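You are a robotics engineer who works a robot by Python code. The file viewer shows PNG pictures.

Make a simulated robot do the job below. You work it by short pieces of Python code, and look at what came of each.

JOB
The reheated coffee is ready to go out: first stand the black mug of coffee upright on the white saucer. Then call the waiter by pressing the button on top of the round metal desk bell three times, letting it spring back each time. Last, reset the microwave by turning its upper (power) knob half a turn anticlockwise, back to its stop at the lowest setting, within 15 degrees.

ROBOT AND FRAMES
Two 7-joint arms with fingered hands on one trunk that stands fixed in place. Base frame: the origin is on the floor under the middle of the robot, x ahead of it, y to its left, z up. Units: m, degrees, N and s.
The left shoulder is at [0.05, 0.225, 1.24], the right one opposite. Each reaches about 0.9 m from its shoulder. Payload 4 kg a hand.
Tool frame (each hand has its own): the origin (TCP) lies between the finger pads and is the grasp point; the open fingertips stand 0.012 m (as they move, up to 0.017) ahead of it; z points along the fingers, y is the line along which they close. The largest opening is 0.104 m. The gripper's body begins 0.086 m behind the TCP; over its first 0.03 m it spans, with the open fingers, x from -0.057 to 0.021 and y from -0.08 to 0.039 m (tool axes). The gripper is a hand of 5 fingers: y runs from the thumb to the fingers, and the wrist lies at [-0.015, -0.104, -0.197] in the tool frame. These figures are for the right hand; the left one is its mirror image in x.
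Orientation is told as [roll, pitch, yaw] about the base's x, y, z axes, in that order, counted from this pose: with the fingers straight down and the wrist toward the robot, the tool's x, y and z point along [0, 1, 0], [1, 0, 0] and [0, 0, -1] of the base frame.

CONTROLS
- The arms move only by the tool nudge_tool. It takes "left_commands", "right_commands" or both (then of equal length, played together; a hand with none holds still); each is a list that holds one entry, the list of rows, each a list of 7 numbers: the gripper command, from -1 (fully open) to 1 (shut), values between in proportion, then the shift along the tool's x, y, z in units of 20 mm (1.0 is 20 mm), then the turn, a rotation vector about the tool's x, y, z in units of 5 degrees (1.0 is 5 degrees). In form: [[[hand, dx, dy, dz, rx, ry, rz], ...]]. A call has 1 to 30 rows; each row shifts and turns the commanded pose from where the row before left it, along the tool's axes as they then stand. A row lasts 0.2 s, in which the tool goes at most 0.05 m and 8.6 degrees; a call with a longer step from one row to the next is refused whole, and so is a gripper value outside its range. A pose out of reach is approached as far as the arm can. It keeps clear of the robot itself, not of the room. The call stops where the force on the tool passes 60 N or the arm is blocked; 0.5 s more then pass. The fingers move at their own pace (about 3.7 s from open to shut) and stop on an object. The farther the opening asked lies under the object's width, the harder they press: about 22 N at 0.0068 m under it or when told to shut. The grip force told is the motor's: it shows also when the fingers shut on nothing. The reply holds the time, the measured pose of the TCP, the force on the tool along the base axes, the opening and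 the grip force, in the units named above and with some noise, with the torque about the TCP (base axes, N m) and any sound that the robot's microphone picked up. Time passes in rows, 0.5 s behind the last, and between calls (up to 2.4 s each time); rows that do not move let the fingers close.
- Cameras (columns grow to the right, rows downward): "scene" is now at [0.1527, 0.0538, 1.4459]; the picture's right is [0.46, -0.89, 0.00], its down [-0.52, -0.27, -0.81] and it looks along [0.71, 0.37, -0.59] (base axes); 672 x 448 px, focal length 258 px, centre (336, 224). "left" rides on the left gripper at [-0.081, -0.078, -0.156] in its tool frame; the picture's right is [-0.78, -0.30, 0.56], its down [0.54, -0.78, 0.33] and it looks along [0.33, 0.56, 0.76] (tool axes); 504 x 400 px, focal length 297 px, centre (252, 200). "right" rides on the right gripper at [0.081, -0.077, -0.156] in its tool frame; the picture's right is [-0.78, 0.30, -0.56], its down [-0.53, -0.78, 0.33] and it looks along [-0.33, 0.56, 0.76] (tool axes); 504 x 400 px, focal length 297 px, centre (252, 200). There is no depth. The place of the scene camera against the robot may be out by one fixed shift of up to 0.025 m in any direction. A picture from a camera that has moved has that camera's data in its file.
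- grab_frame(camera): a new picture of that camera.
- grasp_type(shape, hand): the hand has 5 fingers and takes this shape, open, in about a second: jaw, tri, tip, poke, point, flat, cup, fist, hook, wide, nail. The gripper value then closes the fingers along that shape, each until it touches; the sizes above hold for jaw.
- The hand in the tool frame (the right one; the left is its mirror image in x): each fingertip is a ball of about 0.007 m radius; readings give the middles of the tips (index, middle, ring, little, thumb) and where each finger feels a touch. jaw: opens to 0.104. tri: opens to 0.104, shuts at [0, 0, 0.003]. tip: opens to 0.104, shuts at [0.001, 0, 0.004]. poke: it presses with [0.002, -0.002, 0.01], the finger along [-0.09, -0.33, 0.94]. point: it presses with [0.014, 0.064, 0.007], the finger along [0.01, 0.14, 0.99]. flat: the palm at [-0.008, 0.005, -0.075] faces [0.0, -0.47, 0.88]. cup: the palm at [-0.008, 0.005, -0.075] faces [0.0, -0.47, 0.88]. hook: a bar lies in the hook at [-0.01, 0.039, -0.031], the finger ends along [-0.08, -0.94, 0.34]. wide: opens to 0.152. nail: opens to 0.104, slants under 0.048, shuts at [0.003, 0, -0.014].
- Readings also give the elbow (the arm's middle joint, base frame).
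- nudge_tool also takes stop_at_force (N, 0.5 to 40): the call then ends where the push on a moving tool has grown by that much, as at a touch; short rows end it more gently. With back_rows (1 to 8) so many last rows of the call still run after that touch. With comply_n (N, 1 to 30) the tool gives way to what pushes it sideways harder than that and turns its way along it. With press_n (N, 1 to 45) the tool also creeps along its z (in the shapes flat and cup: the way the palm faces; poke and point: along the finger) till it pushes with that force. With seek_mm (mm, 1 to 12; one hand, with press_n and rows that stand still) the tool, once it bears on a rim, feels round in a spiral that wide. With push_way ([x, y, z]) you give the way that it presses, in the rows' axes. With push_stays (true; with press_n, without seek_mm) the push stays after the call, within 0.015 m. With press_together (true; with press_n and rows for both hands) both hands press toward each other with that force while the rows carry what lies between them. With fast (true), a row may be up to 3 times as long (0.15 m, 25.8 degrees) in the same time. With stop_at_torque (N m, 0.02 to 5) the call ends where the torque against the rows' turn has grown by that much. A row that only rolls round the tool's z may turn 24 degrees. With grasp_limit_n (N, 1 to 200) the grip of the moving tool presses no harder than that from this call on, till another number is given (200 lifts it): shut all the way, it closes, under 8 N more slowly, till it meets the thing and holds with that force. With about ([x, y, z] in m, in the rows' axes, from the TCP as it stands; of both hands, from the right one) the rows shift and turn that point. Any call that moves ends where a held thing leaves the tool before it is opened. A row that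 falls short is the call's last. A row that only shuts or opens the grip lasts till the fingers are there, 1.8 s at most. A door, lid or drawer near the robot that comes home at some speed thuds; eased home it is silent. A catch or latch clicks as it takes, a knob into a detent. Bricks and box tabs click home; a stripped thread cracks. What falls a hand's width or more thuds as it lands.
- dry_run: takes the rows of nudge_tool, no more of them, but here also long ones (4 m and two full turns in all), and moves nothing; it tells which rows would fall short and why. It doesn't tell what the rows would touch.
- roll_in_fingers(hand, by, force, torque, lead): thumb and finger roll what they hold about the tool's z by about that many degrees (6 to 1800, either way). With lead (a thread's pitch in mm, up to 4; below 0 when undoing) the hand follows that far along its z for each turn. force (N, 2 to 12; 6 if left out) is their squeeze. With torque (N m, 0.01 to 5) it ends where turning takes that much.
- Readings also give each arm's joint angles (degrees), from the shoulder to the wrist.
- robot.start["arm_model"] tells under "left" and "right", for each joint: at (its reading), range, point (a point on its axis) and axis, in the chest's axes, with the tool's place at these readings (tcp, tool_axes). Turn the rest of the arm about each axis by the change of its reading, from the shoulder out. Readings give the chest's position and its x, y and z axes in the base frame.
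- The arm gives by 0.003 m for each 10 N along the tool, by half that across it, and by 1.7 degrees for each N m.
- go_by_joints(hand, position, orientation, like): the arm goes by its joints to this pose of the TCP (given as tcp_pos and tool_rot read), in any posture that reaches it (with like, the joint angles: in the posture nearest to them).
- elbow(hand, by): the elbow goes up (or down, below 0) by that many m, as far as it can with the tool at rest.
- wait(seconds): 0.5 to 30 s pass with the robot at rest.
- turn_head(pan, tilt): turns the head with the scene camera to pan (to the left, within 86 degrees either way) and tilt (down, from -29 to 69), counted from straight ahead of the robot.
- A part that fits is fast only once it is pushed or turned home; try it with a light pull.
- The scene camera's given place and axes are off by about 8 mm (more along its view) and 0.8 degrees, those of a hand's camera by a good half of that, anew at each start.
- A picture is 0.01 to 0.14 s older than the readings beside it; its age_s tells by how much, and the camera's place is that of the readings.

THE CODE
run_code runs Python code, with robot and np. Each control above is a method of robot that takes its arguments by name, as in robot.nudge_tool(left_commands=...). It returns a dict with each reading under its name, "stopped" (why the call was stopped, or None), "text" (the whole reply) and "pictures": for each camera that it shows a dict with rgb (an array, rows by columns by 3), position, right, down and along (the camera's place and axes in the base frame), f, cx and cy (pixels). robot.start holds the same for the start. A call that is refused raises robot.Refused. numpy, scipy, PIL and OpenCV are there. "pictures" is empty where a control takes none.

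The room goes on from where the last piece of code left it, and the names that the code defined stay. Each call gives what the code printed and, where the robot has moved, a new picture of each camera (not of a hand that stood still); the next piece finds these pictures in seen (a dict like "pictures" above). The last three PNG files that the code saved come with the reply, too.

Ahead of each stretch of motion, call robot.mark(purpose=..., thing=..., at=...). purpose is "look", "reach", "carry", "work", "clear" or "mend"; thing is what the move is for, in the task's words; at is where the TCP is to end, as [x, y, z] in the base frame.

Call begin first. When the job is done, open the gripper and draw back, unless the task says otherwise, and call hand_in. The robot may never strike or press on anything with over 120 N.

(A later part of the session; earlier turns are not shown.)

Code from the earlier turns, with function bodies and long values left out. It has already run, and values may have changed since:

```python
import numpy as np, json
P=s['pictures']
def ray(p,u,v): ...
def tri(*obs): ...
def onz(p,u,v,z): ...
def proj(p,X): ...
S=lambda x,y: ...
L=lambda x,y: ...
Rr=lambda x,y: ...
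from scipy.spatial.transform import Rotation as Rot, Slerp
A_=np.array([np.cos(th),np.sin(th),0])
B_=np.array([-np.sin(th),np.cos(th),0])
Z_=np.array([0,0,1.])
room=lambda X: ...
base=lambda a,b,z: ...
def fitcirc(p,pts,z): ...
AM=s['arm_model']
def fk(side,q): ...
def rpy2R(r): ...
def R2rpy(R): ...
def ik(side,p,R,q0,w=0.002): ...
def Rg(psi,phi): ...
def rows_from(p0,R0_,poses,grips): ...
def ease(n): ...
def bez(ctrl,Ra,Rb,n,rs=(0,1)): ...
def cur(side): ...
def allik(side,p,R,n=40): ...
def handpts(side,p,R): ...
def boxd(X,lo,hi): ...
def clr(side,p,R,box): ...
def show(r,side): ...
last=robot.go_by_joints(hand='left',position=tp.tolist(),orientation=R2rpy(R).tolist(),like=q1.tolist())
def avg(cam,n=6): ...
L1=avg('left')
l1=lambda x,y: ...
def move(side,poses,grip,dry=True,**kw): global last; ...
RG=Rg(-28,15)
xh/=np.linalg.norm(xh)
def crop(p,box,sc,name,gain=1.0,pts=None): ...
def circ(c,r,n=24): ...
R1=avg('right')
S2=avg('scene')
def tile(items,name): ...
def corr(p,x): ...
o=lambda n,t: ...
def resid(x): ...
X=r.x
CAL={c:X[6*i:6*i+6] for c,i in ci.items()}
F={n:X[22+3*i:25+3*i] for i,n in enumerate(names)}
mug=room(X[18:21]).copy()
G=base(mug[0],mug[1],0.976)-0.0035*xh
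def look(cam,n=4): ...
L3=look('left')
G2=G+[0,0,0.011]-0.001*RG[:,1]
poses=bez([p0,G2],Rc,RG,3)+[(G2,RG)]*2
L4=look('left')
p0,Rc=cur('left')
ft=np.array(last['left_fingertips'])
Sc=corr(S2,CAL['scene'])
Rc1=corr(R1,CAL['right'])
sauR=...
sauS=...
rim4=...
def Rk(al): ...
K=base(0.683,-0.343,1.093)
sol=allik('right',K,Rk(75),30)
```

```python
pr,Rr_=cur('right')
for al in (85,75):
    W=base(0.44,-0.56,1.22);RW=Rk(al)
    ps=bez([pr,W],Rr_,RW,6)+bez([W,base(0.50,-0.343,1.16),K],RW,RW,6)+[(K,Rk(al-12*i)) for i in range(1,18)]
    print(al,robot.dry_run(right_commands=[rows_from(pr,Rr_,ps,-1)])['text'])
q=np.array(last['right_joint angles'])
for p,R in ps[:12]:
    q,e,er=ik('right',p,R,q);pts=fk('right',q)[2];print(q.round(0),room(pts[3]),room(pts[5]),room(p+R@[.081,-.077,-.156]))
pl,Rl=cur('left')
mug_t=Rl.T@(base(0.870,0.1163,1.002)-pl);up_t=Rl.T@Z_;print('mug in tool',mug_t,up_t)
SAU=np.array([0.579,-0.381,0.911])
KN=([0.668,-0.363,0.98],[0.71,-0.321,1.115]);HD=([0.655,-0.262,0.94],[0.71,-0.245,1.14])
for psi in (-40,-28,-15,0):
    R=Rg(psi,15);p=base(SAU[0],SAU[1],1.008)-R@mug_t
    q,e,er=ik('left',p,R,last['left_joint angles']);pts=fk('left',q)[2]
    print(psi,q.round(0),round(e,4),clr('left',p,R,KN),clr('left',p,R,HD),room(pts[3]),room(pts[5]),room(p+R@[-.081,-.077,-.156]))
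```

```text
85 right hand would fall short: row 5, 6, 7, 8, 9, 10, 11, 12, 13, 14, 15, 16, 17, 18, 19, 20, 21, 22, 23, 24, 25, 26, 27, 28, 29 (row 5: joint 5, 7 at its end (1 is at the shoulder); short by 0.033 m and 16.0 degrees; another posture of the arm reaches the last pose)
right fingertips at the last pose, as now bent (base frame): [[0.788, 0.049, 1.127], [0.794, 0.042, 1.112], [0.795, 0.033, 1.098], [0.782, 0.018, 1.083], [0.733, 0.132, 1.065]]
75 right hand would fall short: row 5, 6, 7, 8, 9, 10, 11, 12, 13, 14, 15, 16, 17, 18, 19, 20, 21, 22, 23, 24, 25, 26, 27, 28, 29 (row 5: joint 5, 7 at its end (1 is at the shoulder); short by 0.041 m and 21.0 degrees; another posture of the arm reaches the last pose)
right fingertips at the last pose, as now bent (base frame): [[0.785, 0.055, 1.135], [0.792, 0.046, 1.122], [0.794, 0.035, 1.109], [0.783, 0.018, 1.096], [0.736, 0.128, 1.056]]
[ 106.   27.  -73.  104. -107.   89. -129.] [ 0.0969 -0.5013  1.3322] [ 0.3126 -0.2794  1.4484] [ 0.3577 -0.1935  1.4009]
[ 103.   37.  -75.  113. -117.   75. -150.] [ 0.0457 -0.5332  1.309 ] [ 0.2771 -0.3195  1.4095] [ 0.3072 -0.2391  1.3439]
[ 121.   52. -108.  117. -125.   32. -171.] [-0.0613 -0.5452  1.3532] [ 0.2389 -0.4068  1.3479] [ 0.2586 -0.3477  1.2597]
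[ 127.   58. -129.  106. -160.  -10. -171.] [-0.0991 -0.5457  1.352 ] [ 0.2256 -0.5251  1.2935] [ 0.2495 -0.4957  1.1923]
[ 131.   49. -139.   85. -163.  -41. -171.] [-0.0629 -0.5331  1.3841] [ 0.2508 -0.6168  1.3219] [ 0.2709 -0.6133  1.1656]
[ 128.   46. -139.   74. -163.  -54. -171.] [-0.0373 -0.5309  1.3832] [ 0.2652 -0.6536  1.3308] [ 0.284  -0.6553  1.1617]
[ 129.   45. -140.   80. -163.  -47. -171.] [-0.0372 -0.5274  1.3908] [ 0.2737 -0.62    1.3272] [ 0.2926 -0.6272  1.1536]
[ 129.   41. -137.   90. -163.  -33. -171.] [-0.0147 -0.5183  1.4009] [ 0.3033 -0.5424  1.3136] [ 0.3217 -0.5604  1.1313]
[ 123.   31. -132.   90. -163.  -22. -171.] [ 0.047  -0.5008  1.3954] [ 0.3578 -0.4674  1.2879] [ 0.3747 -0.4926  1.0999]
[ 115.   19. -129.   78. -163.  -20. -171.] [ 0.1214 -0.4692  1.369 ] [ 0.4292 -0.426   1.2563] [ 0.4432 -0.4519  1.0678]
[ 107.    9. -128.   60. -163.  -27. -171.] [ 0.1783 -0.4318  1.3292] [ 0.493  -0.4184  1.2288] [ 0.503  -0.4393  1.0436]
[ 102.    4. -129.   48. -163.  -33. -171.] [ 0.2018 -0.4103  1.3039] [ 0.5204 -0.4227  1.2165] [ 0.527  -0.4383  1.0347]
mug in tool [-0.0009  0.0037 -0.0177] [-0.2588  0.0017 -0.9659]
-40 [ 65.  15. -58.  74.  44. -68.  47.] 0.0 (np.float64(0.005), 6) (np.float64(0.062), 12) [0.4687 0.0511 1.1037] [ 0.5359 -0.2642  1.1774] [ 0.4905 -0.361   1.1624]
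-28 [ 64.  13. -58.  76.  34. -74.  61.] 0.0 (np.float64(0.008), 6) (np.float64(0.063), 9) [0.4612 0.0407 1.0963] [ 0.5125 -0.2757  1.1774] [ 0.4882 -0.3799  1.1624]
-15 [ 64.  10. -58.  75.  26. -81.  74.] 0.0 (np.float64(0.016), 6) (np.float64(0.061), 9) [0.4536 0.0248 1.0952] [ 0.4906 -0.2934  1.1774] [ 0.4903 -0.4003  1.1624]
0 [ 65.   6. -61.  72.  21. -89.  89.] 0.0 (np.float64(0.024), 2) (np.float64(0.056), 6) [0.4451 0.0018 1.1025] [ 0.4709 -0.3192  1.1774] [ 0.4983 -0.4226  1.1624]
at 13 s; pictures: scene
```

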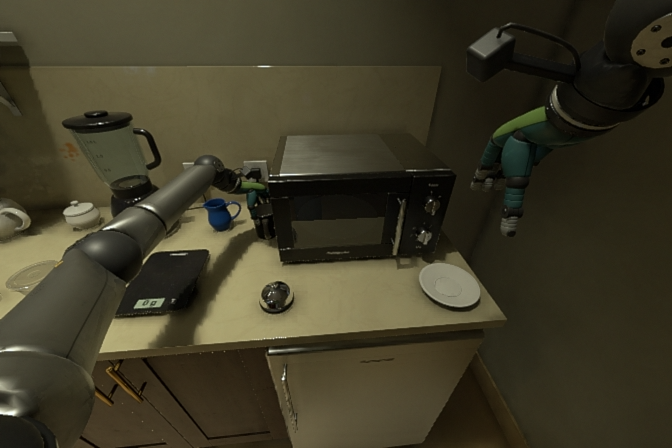

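```python
RS=Rg(-13,15);PS=base(SAU[0],SAU[1],1.008)-RS@mug_t
robot.mark(purpose='carry',thing='black mug of coffee',at=PS.tolist())
pl,Rl=cur('left');G2=pl.copy()
t1=pl+base(-0.008,0.007,0.028)
move('left',bez([pl,pl+[0,0,0.018],t1],Rl,RG,5),1)
L5=look('left');p0,Rc=cur('left');ft=np.array(last['left_fingertips'])
crop(L5,(130,110,390,400),4,'a.png',1.8,np.r_[circ(p0+Rc@mug_t,0.04),p0+ft@Rc.T])
```

```text
t 14.0 stopped None
room [0.8573 0.1222 1.0138]
  left_tcp_pos [0.6495, 0.5728, 1.0138]
  left_tool_rot [-14.9, 0.1, 5.6]
  left_wrist_force [0.2, -0.7, -4.7]
  left_wrist_torque [0.0, -0.01, 0.03]
  left_opening 0.0724
  left_gripper_force 20.0
  left_shape jaw
  left_fingertips [[-0.0053, 0.0421, 0.0041], [0.0126, 0.0444, 0.0038], [0.028, 0.0376, 0.0002], [0.0431, 0.0389, -0.0116], [0.0, -0.0425, 0.0032]]
  left_touch [[-0.0043, 0.0393, 0.0037], [0.0125, 0.0399, 0.0041], [0.0249, 0.0326, 0.0009], None, [0.0002, -0.0377, 0.0024]]
  left_joint angles [64.9, 59.4, -48.0, 49.2, 88.0, -62.4, -9.6]
  left_elbow [0.2267, 0.5184, 1.1698]
  left joints allow a turn about the tool's z of [20.0, -100.0]
at 14 s; pictures: scene, left, a.png
```

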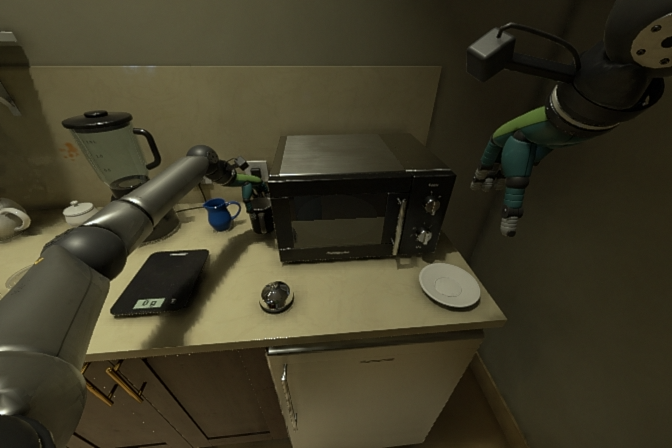

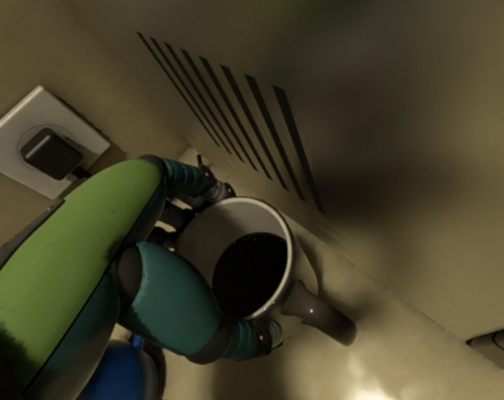

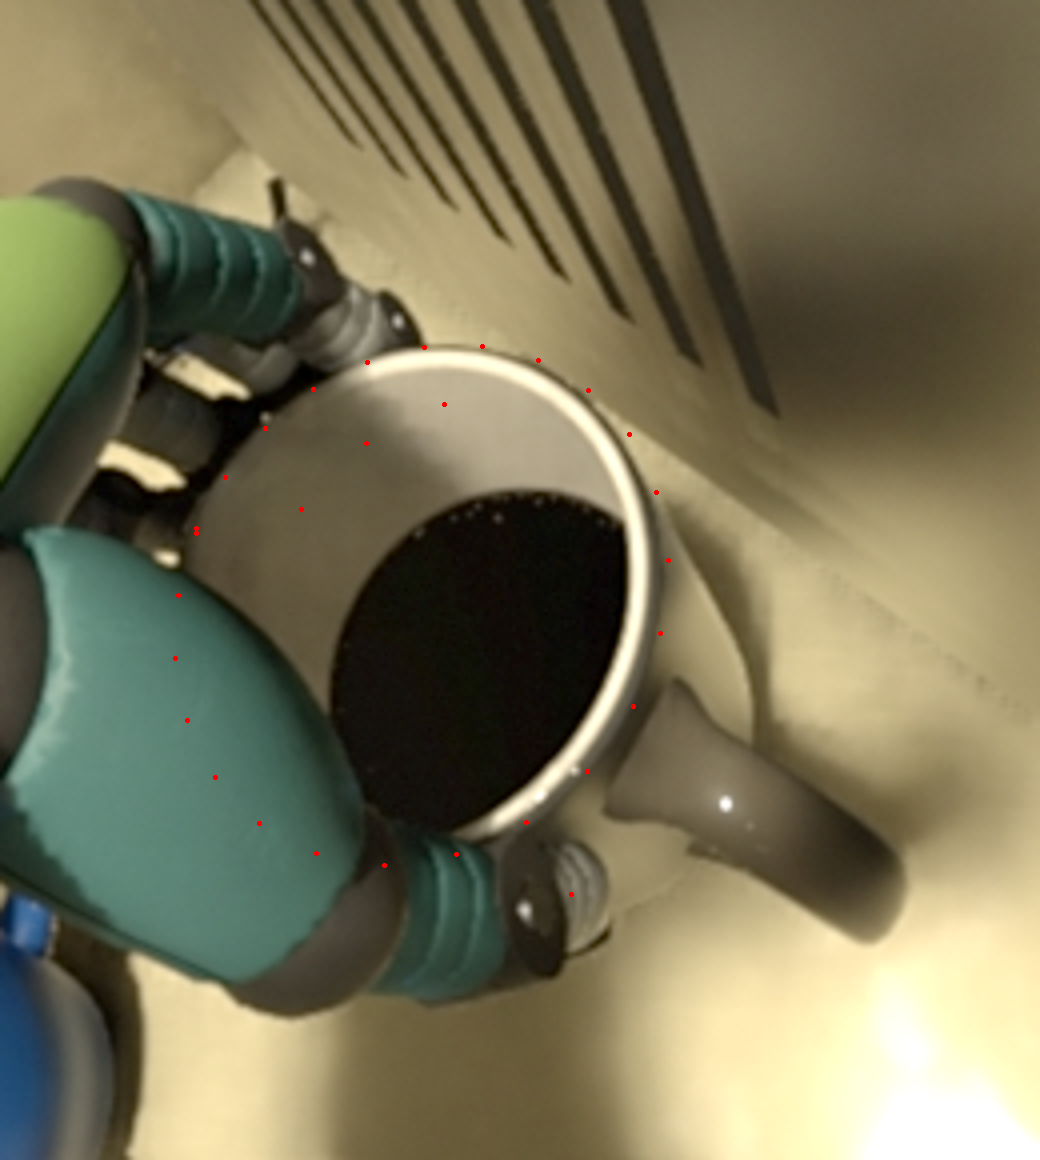

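```python
from scipy.interpolate import BSpline
def spline(ctrl,Ra,Rb,n,rs=(0,1)):
    ctrl=np.array(ctrl);k=min(3,len(ctrl)-1);m=len(ctrl)
    sp=BSpline(np.r_[[0]*k,np.linspace(0,1,m-k+1),[1]*k],ctrl,k)
    u=np.linspace(0,1,500);pp=sp(u);sl_=np.r_[0,np.cumsum(np.linalg.norm(np.diff(pp,axis=0),axis=1))];sl_/=sl_[-1]
    sl=Slerp([0,1],Rot.from_matrix([Ra,Rb]));out=[]
    for e in ease(n):
        out.append((sp(np.interp(e,sl_,u)),sl(np.clip((e-rs[0])/(rs[1]-rs[0]),0,1)).as_matrix()))
    return out
MW=([0.703,-0.394,0.9],[1.06,0.061,1.178])
mug_t=np.array([-0.0018,0.0025,-0.0177])
PS=base(SAU[0],SAU[1],1.008)-RS@mug_t
pl,Rl=cur('left');pr,Rr_=cur('right')
over=PS+[0,0,0.032]
lp=spline([pl,base(0.80,0.135,1.07),base(0.62,0.16,1.105),base(0.545,0.03,1.105),base(0.545,-0.22,1.085),over+base(-0.008,0.005,0.05),over],Rl,RS,30,(0.3,0.9))
W=base(0.34,-0.57,1.27);RW=rpy2R([0,0,0])
rp=spline([pr,W],Rr_,RW,14);rp+= [rp[-1]]*16
q=np.array(last['left_joint angles'])
for p,R in lp[1::2]:
    q,e,er=ik('left',p,R,q);pts=fk('left',q)[2]
    print(room(p),clr('left',p,R,MW),clr('left',p,R,HD),clr('left',p,R,KN),'mug',round(boxd(p+R@mug_t,*MW)-.04,3),q.round(0),room(pts[3]))
q=np.array(last['right_joint angles'])
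for p,R in rp[:14]:q,e,er=ik('right',p,R,q)
pts=fk('right',q)[2];print(q.round(0),e,room(pts[3]),room(pts[5]),room(p+R@[.081,-.077,-.156]))
LR=rows_from(pl,Rl,lp,1);RR=rows_from(pr,Rr_,rp,-1)
print(np.abs(np.linalg.norm(np.array(LR)[:,1:4],axis=1)).max(),robot.dry_run(left_commands=[LR],right_commands=[RR])['text'])
```

```text
[0.8509 0.1236 1.0198] (np.float64(0.02), 0) (np.float64(0.343), 11) (np.float64(0.421), 11) mug 0.024 [ 64.  61. -48.  52.  88. -63.  -7.] [0.4723 0.3181 1.1728]
[0.8306 0.1276 1.0358] (np.float64(0.024), 0) (np.float64(0.347), 11) (np.float64(0.426), 11) mug 0.028 [ 62.  66. -48.  61.  89. -63.  -3.] [0.4597 0.3428 1.1787]
[0.7943 0.1335 1.0569] (np.float64(0.03), 0) (np.float64(0.356), 11) (np.float64(0.433), 0) mug 0.034 [ 60.  73. -48.  73.  90. -62.   4.] [0.437  0.3789 1.1924]
[0.7416 0.1386 1.0771] (np.float64(0.035), 0) (np.float64(0.351), 0) (np.float64(0.425), 0) mug 0.039 [ 57.  83. -48.  87.  93. -60.  11.] [0.4028 0.4195 1.2185]
[0.675  0.1365 1.0926] (np.float64(0.033), 0) (np.float64(0.34), 0) (np.float64(0.416), 0) mug 0.041 [ 55.  93. -51. 103.  96. -55.  20.] [0.3599 0.4537 1.254 ]
[0.605  0.1076 1.1023] (np.float64(0.034), 5) (np.float64(0.311), 0) (np.float64(0.388), 0) mug 0.066 [ 56. 100. -51. 119.  90. -53.  35.] [0.3324 0.4686 1.2751]
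[0.564  0.0369 1.1029] (np.float64(0.056), 6) (np.float64(0.246), 0) (np.float64(0.323), 0) mug 0.096 [ 58.  90. -48. 128.  76. -63.  56.] [0.3751 0.4433 1.243 ]
[ 0.5499 -0.0465  1.0982] (np.float64(0.071), 6) (np.float64(0.17), 0) (np.float64(0.246), 0) mug 0.11 [ 64.  71. -52. 128.  63. -78.  70.] [0.445  0.3692 1.1954]
[ 0.5471 -0.1292  1.0922] (np.float64(0.075), 6) (np.float64(0.096), 0) (np.float64(0.17), 0) mug 0.113 [ 69.  54. -57. 122.  54. -87.  78.] [0.4889 0.2785 1.1707]
[ 0.55   -0.2063  1.0861] (np.float64(0.074), 6) (np.float64(0.039), 5) (np.float64(0.102), 0) mug 0.11 [ 72.  41. -62. 113.  48. -91.  82.] [0.5058 0.1958 1.1625]
[ 0.5557 -0.2744  1.08  ] (np.float64(0.07), 6) (np.float64(0.023), 3) (np.float64(0.05), 5) mug 0.104 [ 74.  30. -65. 101.  43. -91.  84.] [0.5056 0.1272 1.1627]
[ 0.5626 -0.3298  1.0699] (np.float64(0.064), 6) (np.float64(0.023), 6) (np.float64(0.032), 2) mug 0.097 [ 76.  21. -67.  90.  40. -88.  84.] [0.4964 0.0744 1.1644]
[ 0.5696 -0.3672  1.052 ] (np.float64(0.057), 6) (np.float64(0.049), 6) (np.float64(0.022), 6) mug 0.09 [ 76.  15. -69.  81.  39. -84.  83.] [0.4854 0.0417 1.1621]
[ 0.5744 -0.3815  1.031 ] (np.float64(0.053), 6) (np.float64(0.059), 9) (np.float64(0.018), 6) mug 0.085 [ 75.  13. -70.  76.  37. -81.  83.] [0.479  0.0304 1.155 ]
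[ 0.5759 -0.3832  1.0224] (np.float64(0.051), 6) (np.float64(0.06), 9) (np.float64(0.016), 6) mug 0.084 [ 74.  13. -70.  76.  37. -80.  83.] [0.4776 0.0295 1.1514]
[ 104.   52.  -71.   91. -104.   91. -143.] 5.0450083945744415e-08 [-0.04   -0.5565  1.3019] [ 0.2445 -0.5253  1.4673] [ 0.3201 -0.46    1.426 ]
2.1198052394031954 every row is in reach
left fingertips at the last pose, as now bent (base frame): [[0.733, 0.005, 1.022], [0.728, 0.021, 1.018], [0.717, 0.035, 1.018], [0.712, 0.052, 1.025], [0.65, -0.019, 1.022]]
right fingertips at the last pose, as now bent (base frame): [[0.655, -0.284, 1.267], [0.656, -0.301, 1.266], [0.656, -0.318, 1.27], [0.654, -0.333, 1.289], [0.538, -0.29, 1.268]]
at 14 s; pictures: scene
```

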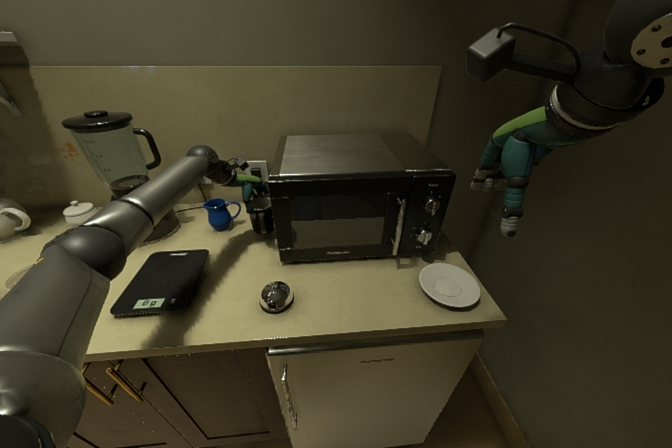

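```python
last=robot.nudge_tool(left_commands=[LR],right_commands=[RR]);show(last,'left');show(last,'right')
L6=look('left');S6=look('scene');p0,Rc=cur('left');ft=np.array(last['left_fingertips'])
mc=p0+Rc@mug_t;print(room(mc))
ov=np.r_[circ(mc,0.04),circ(mc-[0,0,0.096],0.038),circ(base(0.579,-0.381,0.926),0.076,36)]
crop(L6,(110,110,420,400),4,'a.png',1.3,ov)
crop(S6,(380,180,520,330),7,'b.png',1.5,ov)
```

```text
t 20.5 stopped None
room [ 0.5748 -0.3834  1.0243]
  left_tcp_pos [0.6909, -0.0049, 1.0243]
  left_tool_rot [-15.1, 0.4, 20.1]
  left_wrist_force [0.2, -0.4, -5.5]
  left_wrist_torque [0.01, -0.01, 0.01]
  left_opening 0.0711
  left_gripper_force 19.8
  left_shape jaw
  left_fingertips [[-0.0068, 0.0439, 0.0039], [0.0107, 0.0427, 0.0044], [0.0277, 0.0372, 0.0], [0.0431, 0.0389, -0.0116], [0.0, -0.0425, 0.0032]]
  left_touch [[-0.0056, 0.0379, 0.0036], [0.0113, 0.0387, 0.0047], [0.025, 0.0313, -0.0001], None, [-0.0004, -0.0393, 0.002]]
  left_joint angles [70.9, 12.1, -64.7, 76.3, 33.4, -82.6, 79.9]
  left_elbow [0.3806, 0.2763, 1.1351]
  left joints allow a turn about the tool's z of [130.0, -70.0]
t 20.5 stopped None
room [ 0.3396 -0.5713  1.2694]
  right_tcp_pos [0.5975, -0.291, 1.2694]
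  right_tool_rot [0.2, 0.2, 0.2]
  right_wrist_force [0.1, -0.2, -0.4]
  right_wrist_torque [-0.02, 0.0, 0.02]
  right_opening 0.1038
  right_gripper_force 0.1
  right_shape jaw
  right_fingertips [[0.0061, 0.0585, 0.0031], [-0.011, 0.0593, 0.0034], [-0.0281, 0.0596, 0.0003], [-0.0433, 0.0565, -0.0187], [-0.0002, -0.0589, 0.0014]]
  right_joint angles [103.3, 51.8, -70.2, 91.2, -104.1, 91.1, -143.3]
  right_elbow [0.2721, -0.4878, 1.301]
  right joints allow a turn about the tool's z of [120.0, -20.0]
[ 0.578  -0.3812  1.0418]
at 20 s; pictures: scene, right, left, a.png, b.png
```

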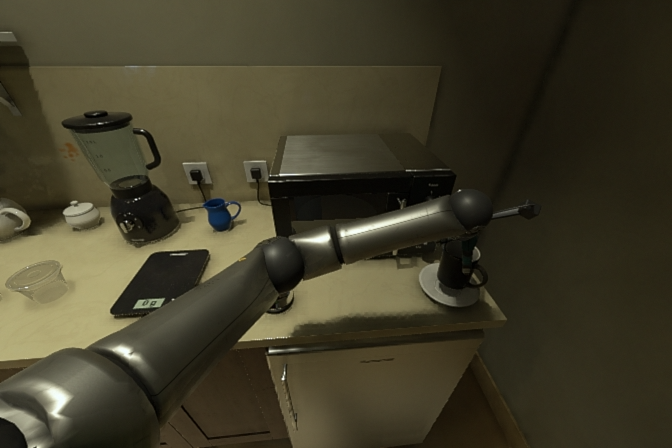

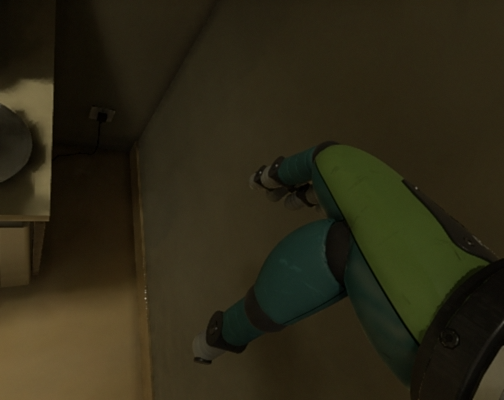

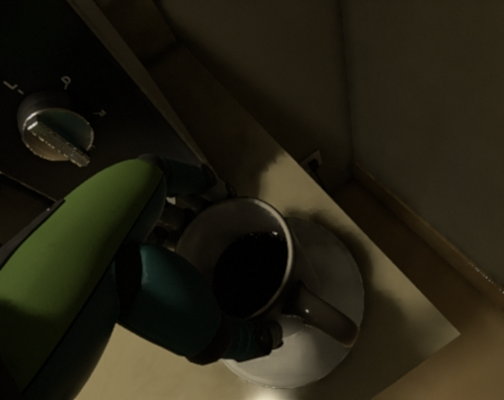

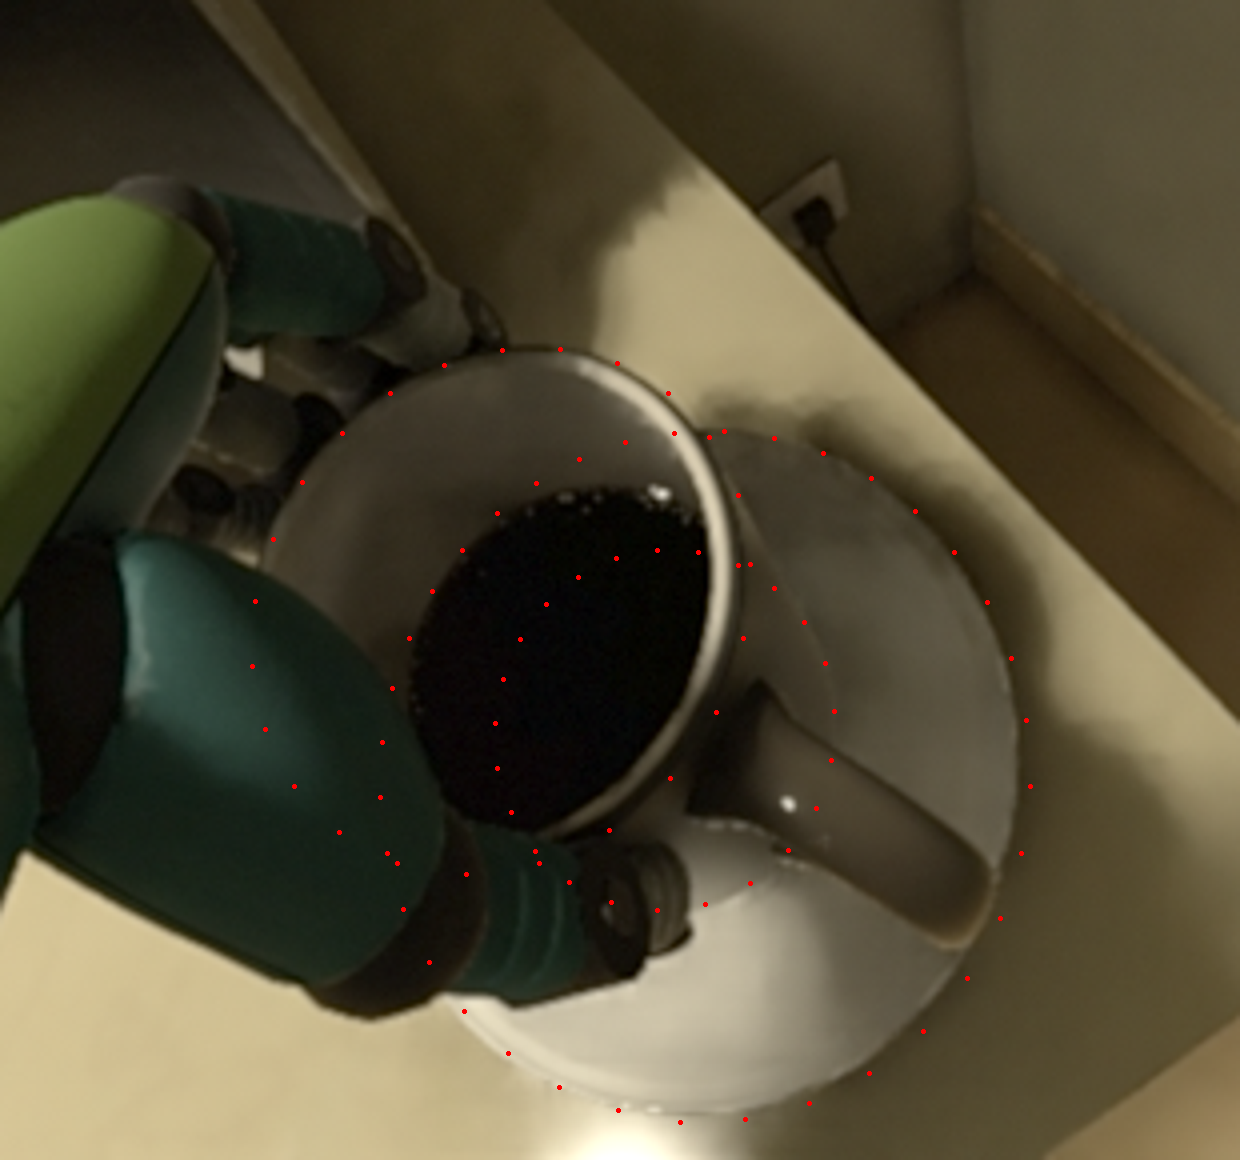

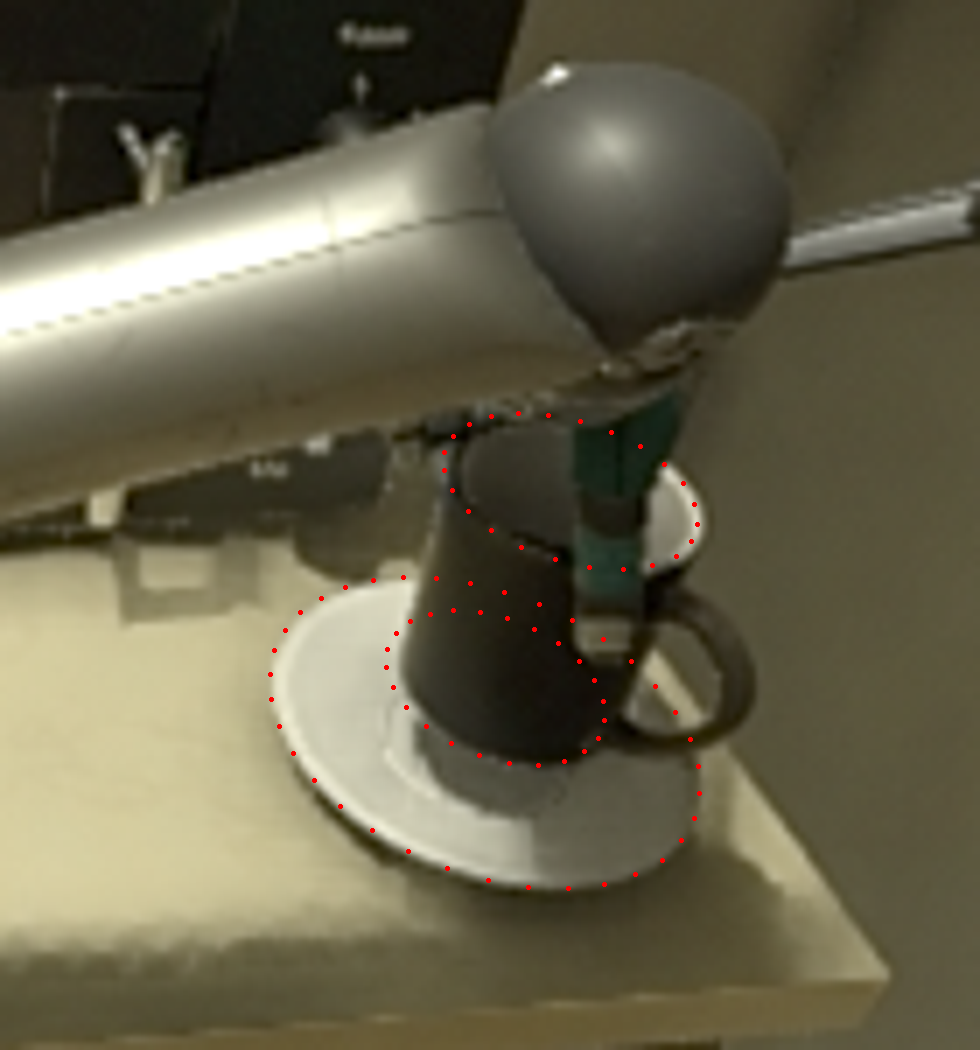

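```python
p0,Rc=cur('left')
tg=base(0.580,-0.381,1.0)-RS@mug_t
zs=p0[2]-np.cumsum([.003,.005,.005,.005,.004,.003]+[.0015]*11)
poses=[(np.r_[p0[:2]+(tg[:2]-p0[:2])*min(1,(i+1)/4),z],RS) for i,z in enumerate(zs)]
move('left',poses,1,stop_at_force=3.5)
print(last['text'][:300])
crop(L6,(0,50,130,190),8,'a.png',2.5)
```

```text
t 23.9 stopped stopped in row 15 (left hand): the force on the tool changed by as much as was asked; the commanded pose now lies on the row's line, as far along as the tool got
room [ 0.5771 -0.3823  0.9923]
  left_tcp_pos [0.6923, -0.0027, 0.9923]
  left_tool_rot [-15.0, -0.1, 20.1]
  left_wrist_force [-0.2, -0.5, -2.3]
  left_wrist_torque [0.01, -0.04, 0.04]
  left_opening 0.07
  left_gripper_force 20.0
  left_shape jaw
  left_fingertips [[-0.0061, 0.042, 0.0037], [0.0107, 0.0427, 0.0044], [0.0264, 0.0367, -0.0001], [0.0431, 0.0389, -0.0116], [-0.0007, -0.0439, 0.0031]]
  left_touch [[-0.0066, 0.0384, 0.0042], [0.0109, 0.0388, 0.0037], [0.0244, 0.0325, 0.0004], None, [-0.0005, -0.0385, 0.0028]]
  left_joint angles [68.6, 12.4, -66.7, 75.4, 31.4, -79.3, 81.1]
  left_elbow [0.3756, 0.2824, 1.1202]
  left joints allow a turn about the tool's z of [120.0, -70.0]
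  stopped in row 15 (left hand) the force on the tool changed by as much as was asked; the commanded pose now lies on the row's line, as far along as the tool got
time: 23.9
left_tcp_pos: [0.6923, -0.0027, 0.9923]
left_tool_rot: [-15.0, -0.1, 20.1]
left_wrist_force: [-0.2, -0.5, -2.3]
left_wrist_torque: [0.01, -0.04, 0.04]
left_opening: 0.07
left_gripper_force: 20.0
left_shape: jaw
left_fingertips: [[-0.0061, 0.042, 0.0037], [0.0107, 0.0427, 0.0044], [0.0264,
at 24 s; pictures: scene, left, a.png
```

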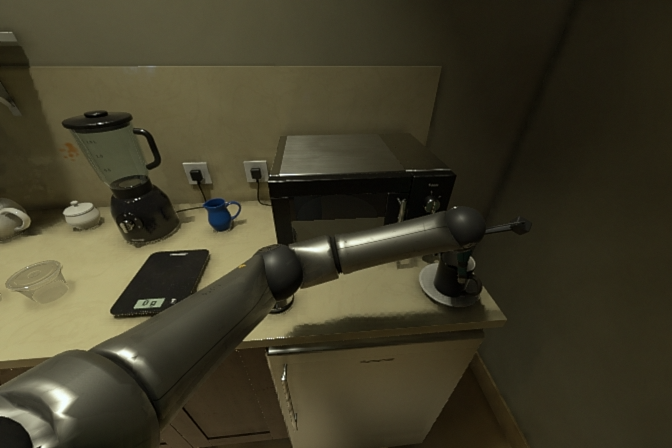

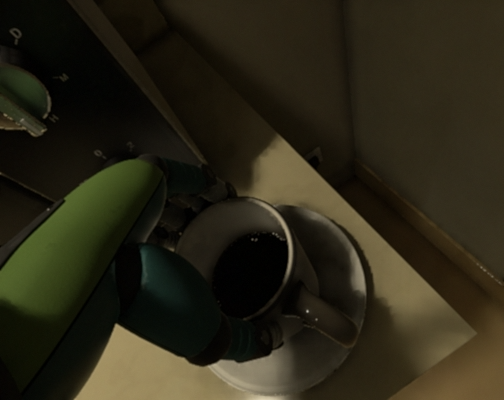

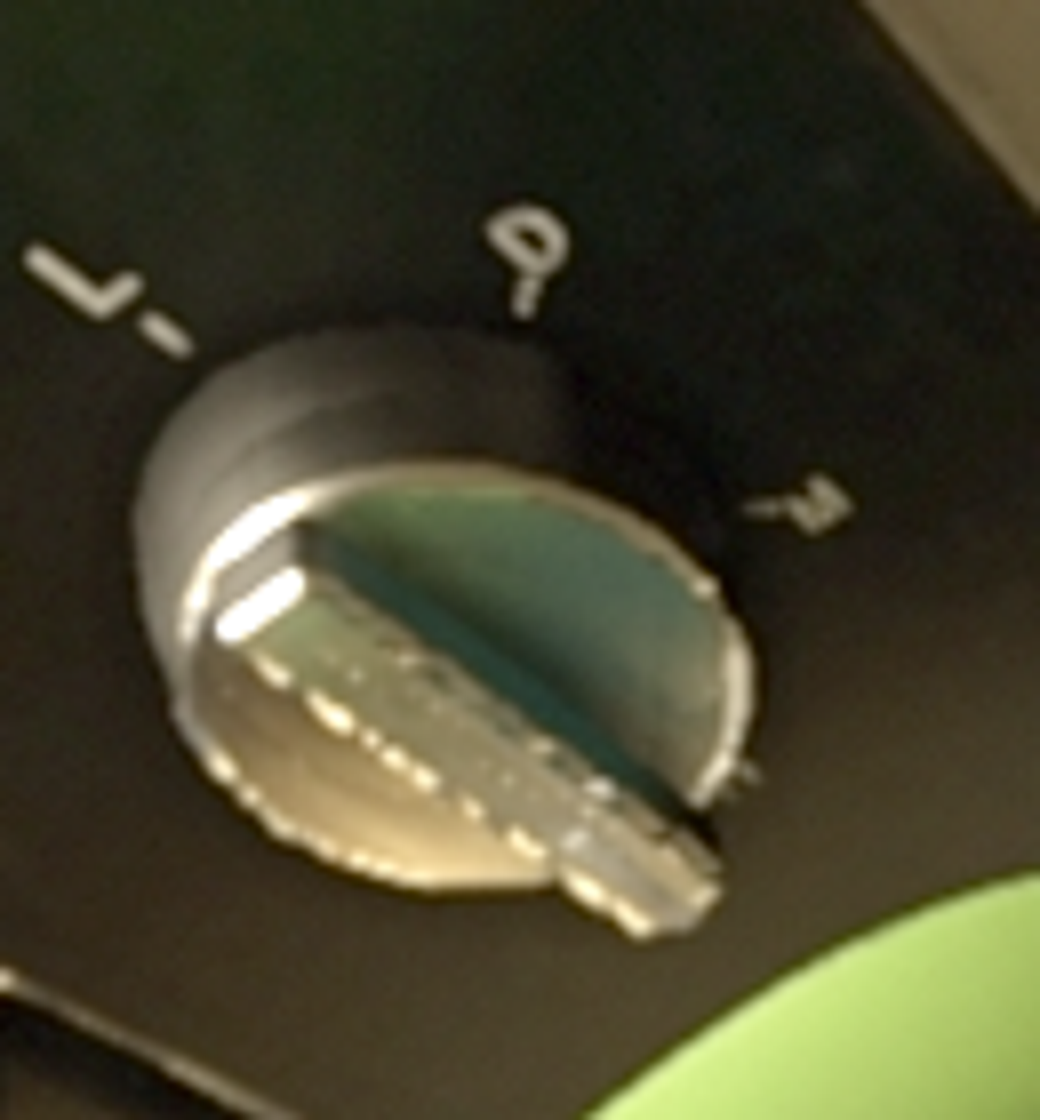

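```python
L7=look('left')
p0,Rc=cur('left')
up=p0+base(-0.018,0.012,0.065)
robot.mark(purpose='clear',thing='black mug of coffee',at=up.tolist())
pd=p0-[0,0,0.0006]
poses=[(pd,Rc),(pd,Rc)]+bez([pd,pd+[0,0,0.03],pd+[0,0,0.055],up],Rc,Rc,6)
move('left',poses,[1]+[-0.95]*7)
```

```text
t 27.0 stopped None
room [ 0.5593 -0.3707  1.0566]
  left_tcp_pos [0.671, -0.0027, 1.0566]
  left_tool_rot [-15.1, -0.1, 20.2]
  left_wrist_force [0.1, -0.5, -0.1]
  left_wrist_torque [0.0, 0.0, 0.01]
  left_opening 0.0969
  left_gripper_force 0.1
  left_shape jaw
  left_fingertips [[-0.0056, 0.0578, 0.0036], [0.0117, 0.0571, 0.0039], [0.0271, 0.0592, 0.001], [0.0436, 0.0552, -0.018], [-0.0011, -0.0594, 0.0022]]
  left_joint angles [72.2, 13.5, -63.2, 82.2, 34.2, -88.0, 81.0]
  left_elbow [0.3824, 0.2891, 1.1452]
  left joints allow a turn about the tool's z of [140.0, -80.0]
at 27 s; pictures: scene, left
```

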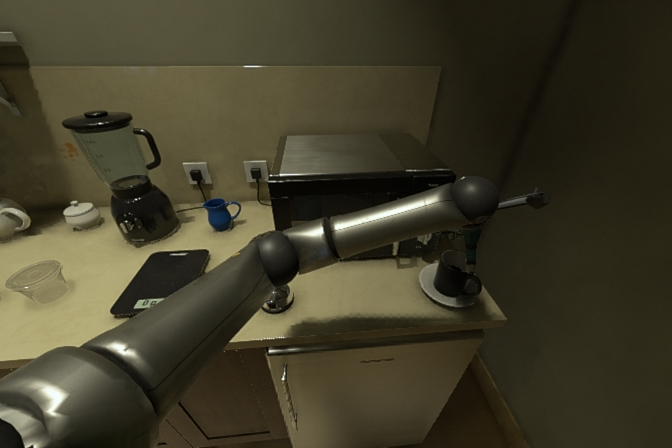

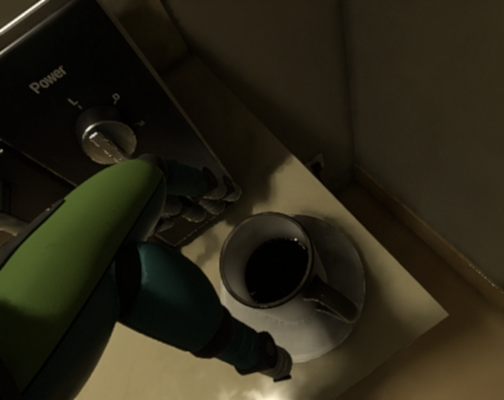

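```python
L8=look('left')
BELL=F['bell'].copy()
RB=rpy2R([-3,-15,12])
tipL=np.array([-0.002,-0.002,0.010])
hov=BELL+[0,0,0.05]-RB@tipL
robot.mark(purpose='reach',thing='button of the desk bell',at=(BELL-RB@tipL).tolist())
p0,Rc=cur('left')
poses=spline([p0,base(0.53,-0.29,1.08),base(0.535,-0.08,1.085),hov+base(-0.012,-0.02,0.045),hov],Rc,RB,17,(0.2,0.95))
print(min(clr('left',p,R,HD)[0] for p,R in poses),min(clr('left',p,R,MW)[0] for p,R in poses),min(clr('left',p,R,KN)[0] for p,R in poses))
if min(clr('left',p,R,HD)[0] for p,R in poses)>0.02 and move('left',poses,-0.95):
    last=robot.grasp_type(shape='poke',hand='left');show(last,'left')
    L9=look('left');S9=look('scene');p0,Rc=cur('left')
    ov=np.array([BELL,p0+Rc@tipL])
    crop(L9,(170,160,400,400),5,'a.png',1.5,ov);crop(S9,(220,240,330,330),10,'b.png',1.5,ov)
    crop(L8,(20,55,170,185),8,'c.png',2.2)
```

```text
0.035 0.05 0.034
t 30.7 stopped None
room [0.5792 0.0644 1.0281]
  left_tcp_pos [0.4487, 0.3718, 1.0281]
  left_tool_rot [-3.0, -15.4, 12.4]
  left_wrist_force [0.2, 0.1, -0.6]
  left_wrist_torque [0.02, -0.01, 0.05]
  left_opening 0.0969
  left_gripper_force 0.1
  left_shape jaw
  left_fingertips [[-0.0056, 0.0578, 0.0036], [0.0117, 0.0571, 0.0039], [0.0271, 0.0592, 0.001], [0.0436, 0.0552, -0.018], [-0.0011, -0.0594, 0.0022]]
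  left_joint angles [43.9, 95.0, -57.0, 137.5, 31.1, -54.6, 79.6]
  left_elbow [0.0485, 0.575, 1.2571]
  left joints allow a turn about the tool's z of [30.0, -100.0]
t 32.3 stopped None
room [0.579  0.0642 1.0282]
  left_tcp_pos [0.4487, 0.3715, 1.0282]
  left_tool_rot [-3.0, -15.4, 12.4]
  left_wrist_force [-0.1, 0.2, -0.3]
  left_wrist_torque [0.02, 0.05, 0.01]
  left_opening 0.0
  left_gripper_force 0.2
  left_shape poke
  left_fingertips [[-0.001, 0.0064, 0.0046], [0.009, -0.0041, -0.0408], [0.0247, -0.0063, -0.0512], [0.0385, -0.009, -0.0568], [-0.0125, 0.0002, -0.0377]]
  left_joint angles [43.9, 94.9, -57.0, 137.5, 31.2, -54.6, 79.6]
  left_elbow [0.0479, 0.5761, 1.257]
at 32 s; pictures: scene, left, a.png, b.png, c.png
```

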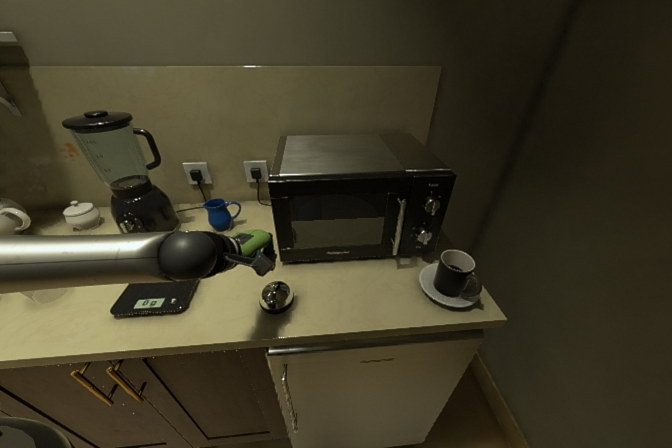

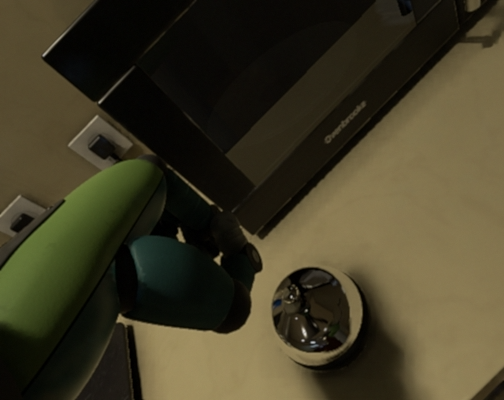

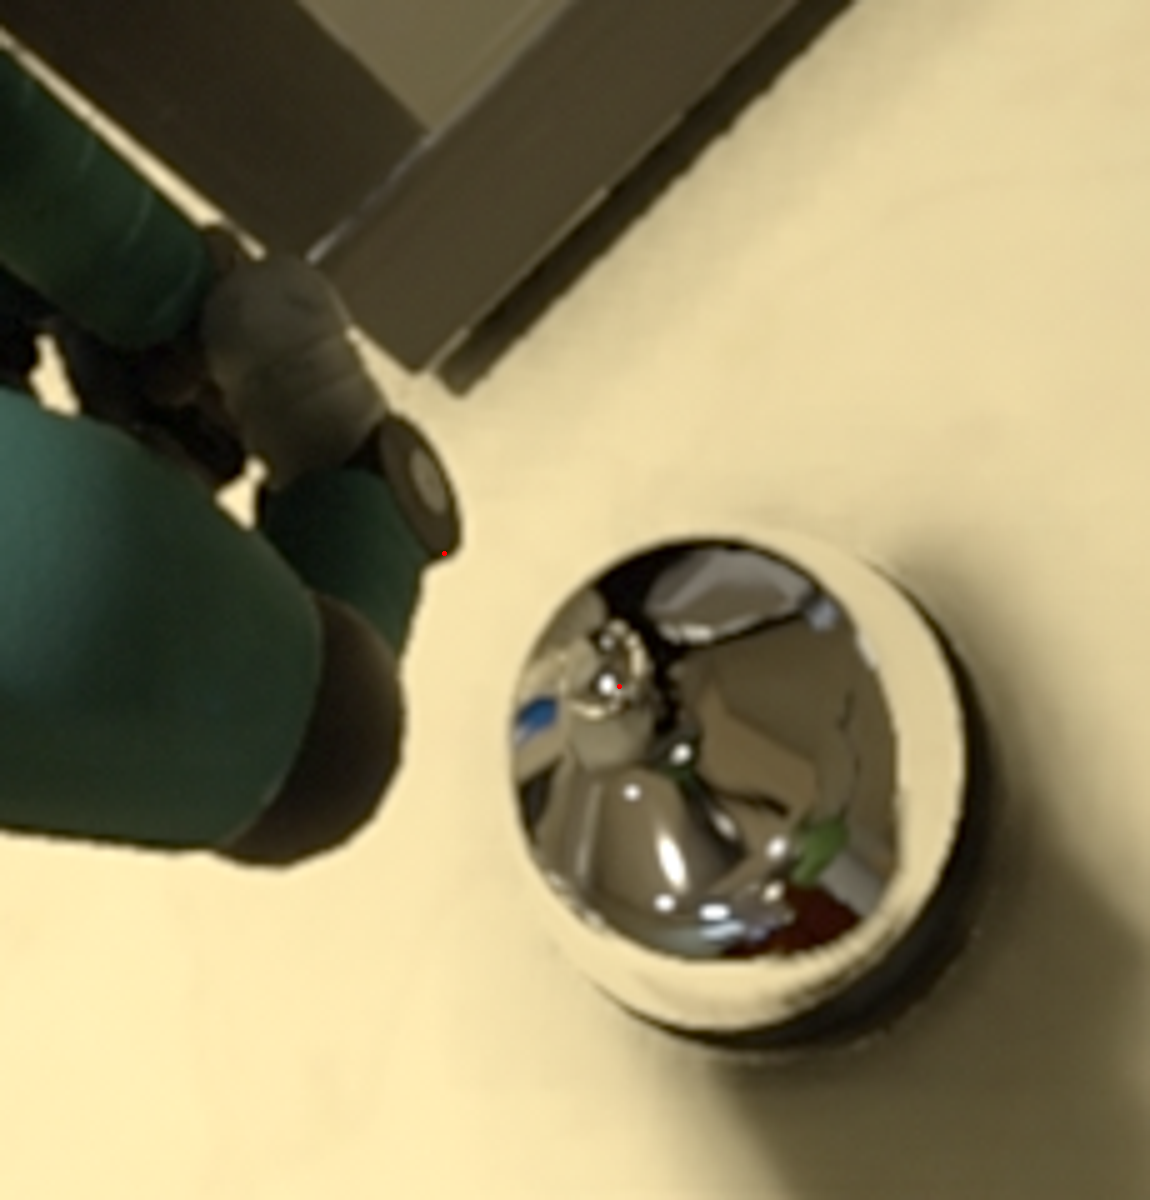

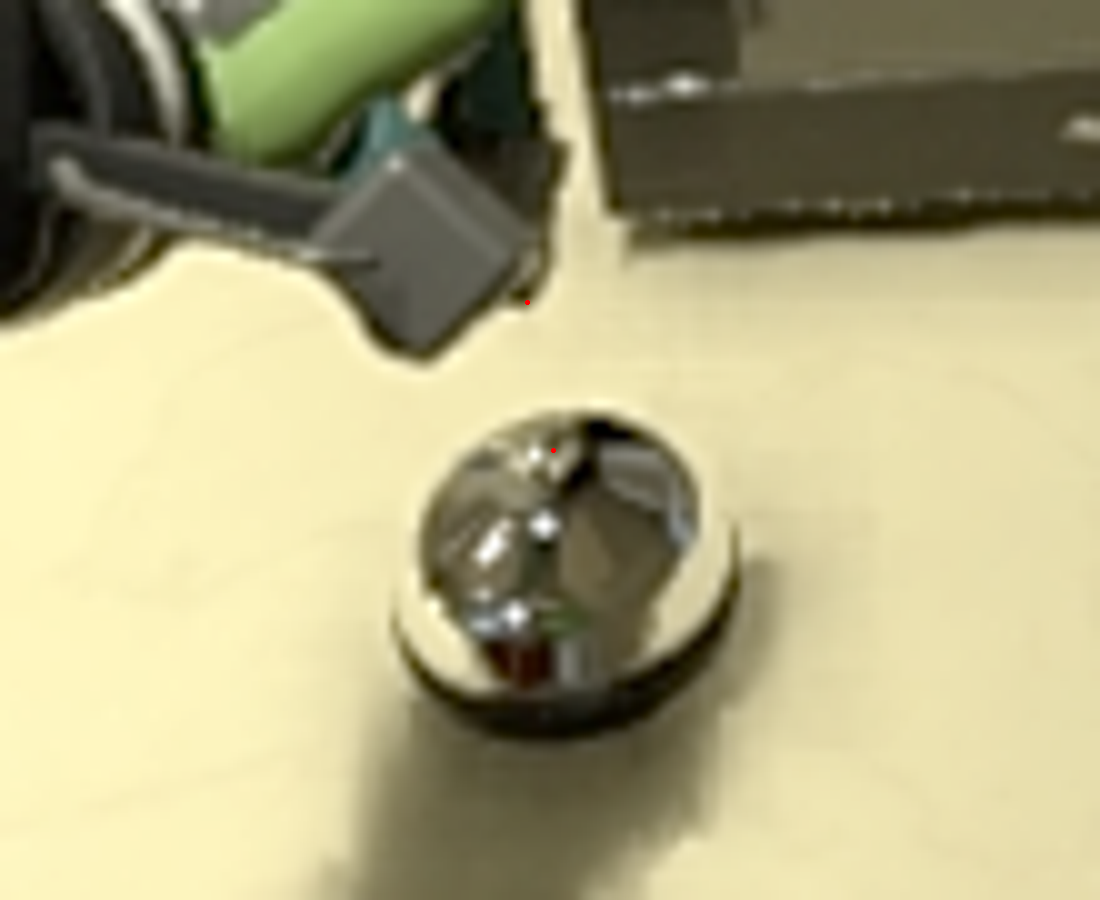

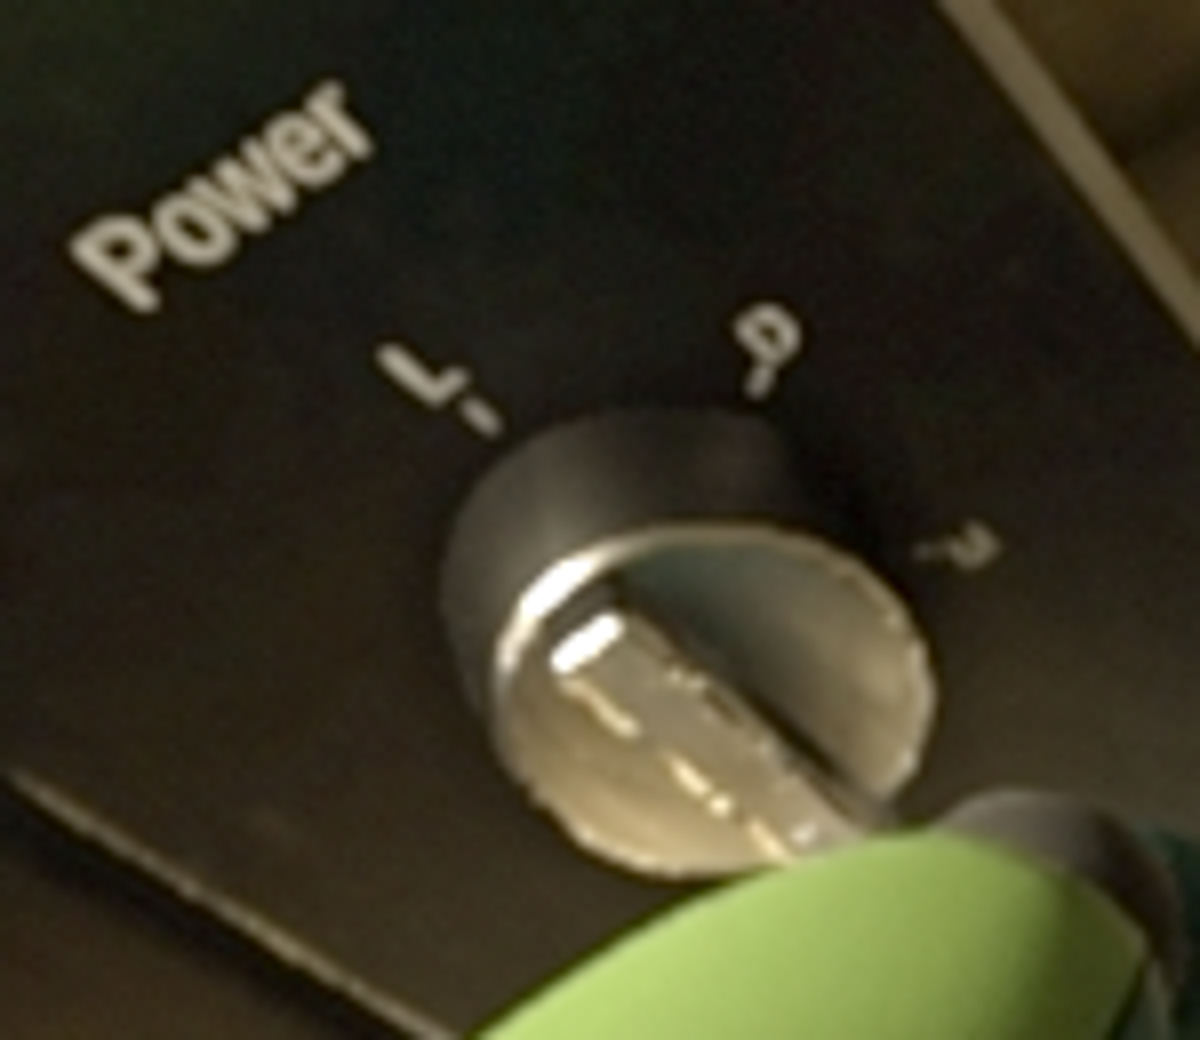

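```python
L0c=corr(P['left'],CAL['left']);L1c=corr(L1,CAL['left'])
x,e=tri((L9,290.6,294.4),(L0c,423.75,342.5),(S9,274.2,285.5));print(room(x),e)
x2,e=tri((L9,290.6,294.4),(L0c,423.75,342.5));print(room(x2),e)
basepts=[L(x_,y_)[1:] for x_,y_ in [(1020,716),(1110,755),(1165,830),(1172,885),(1140,950),(1075,976),(990,955),(925,890),(906,810),(935,745)]]
base9=[(170+a/5,160+b/5) for a,b in [(930,600),(978,690),(992,790),(965,905),(880,1015),(760,1052),(650,1028),(605,995)]]
for z in (0.905,0.912,0.92):
    for p,pts in ((L0c,basepts),(L9,base9)):
        c,e=fitcirc(p,pts,z);print(z,round(c[2],4),round(e,4),room([c[0],c[1],z]))
tile([(L9,(270,275,315,320),14,1.8,np.r_[[x],circ(x,0.007,12)]),(L0c,(402,320,447,365),14,1.8,np.r_[[x],circ(x,0.007,12)])],'a.png')
BELL=x
p0,Rc=cur('left');tip=np.array(last['left_fingertips'][0])
t=BELL+[0,0,0.007+0.016]-RB@tip
move('left',bez([p0,t],Rc,RB,4),-1)
```

```text
[0.5802 0.0634 0.9688] [0.0024418378259723783, 0.000800910914830154, 0.002539352577281548]
[0.5797 0.0621 0.9734] [0.00010612324452360246, 0.0001061232445236017]
0.905 0.0441 0.0008 [0.5813 0.0625 0.905 ]
0.905 0.0468 0.0007 [0.5924 0.0643 0.905 ]
0.912 0.0435 0.0008 [0.581  0.0619 0.912 ]
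0.912 0.0456 0.0007 [0.5884 0.0634 0.912 ]
0.92 0.0429 0.0008 [0.5807 0.0611 0.92  ]
0.92 0.0441 0.0007 [0.5838 0.0623 0.92  ]
t 33.6 stopped None
room [0.5726 0.0687 0.9935]
  left_tcp_pos [0.4409, 0.3718, 0.9935]
  left_tool_rot [-3.2, -14.8, 12.0]
  left_wrist_force [-0.9, 0.2, -0.3]
  left_wrist_torque [0.02, 0.01, 0.02]
  left_opening 0.0
  left_gripper_force 0.1
  left_shape poke
  left_fingertips [[-0.003, 0.0, 0.0029], [0.0086, -0.0039, -0.0467], [0.0244, -0.0067, -0.055], [0.0379, -0.0085, -0.0619], [-0.0056, -0.0035, -0.0409]]
  left_joint angles [40.5, 94.4, -61.0, 136.7, 23.0, -51.9, 84.6]
  left_elbow [0.0523, 0.5775, 1.2565]
  left joints allow a turn about the tool's z of [30.0, -100.0]
at 34 s; pictures: scene, left, t.png, a.png
```

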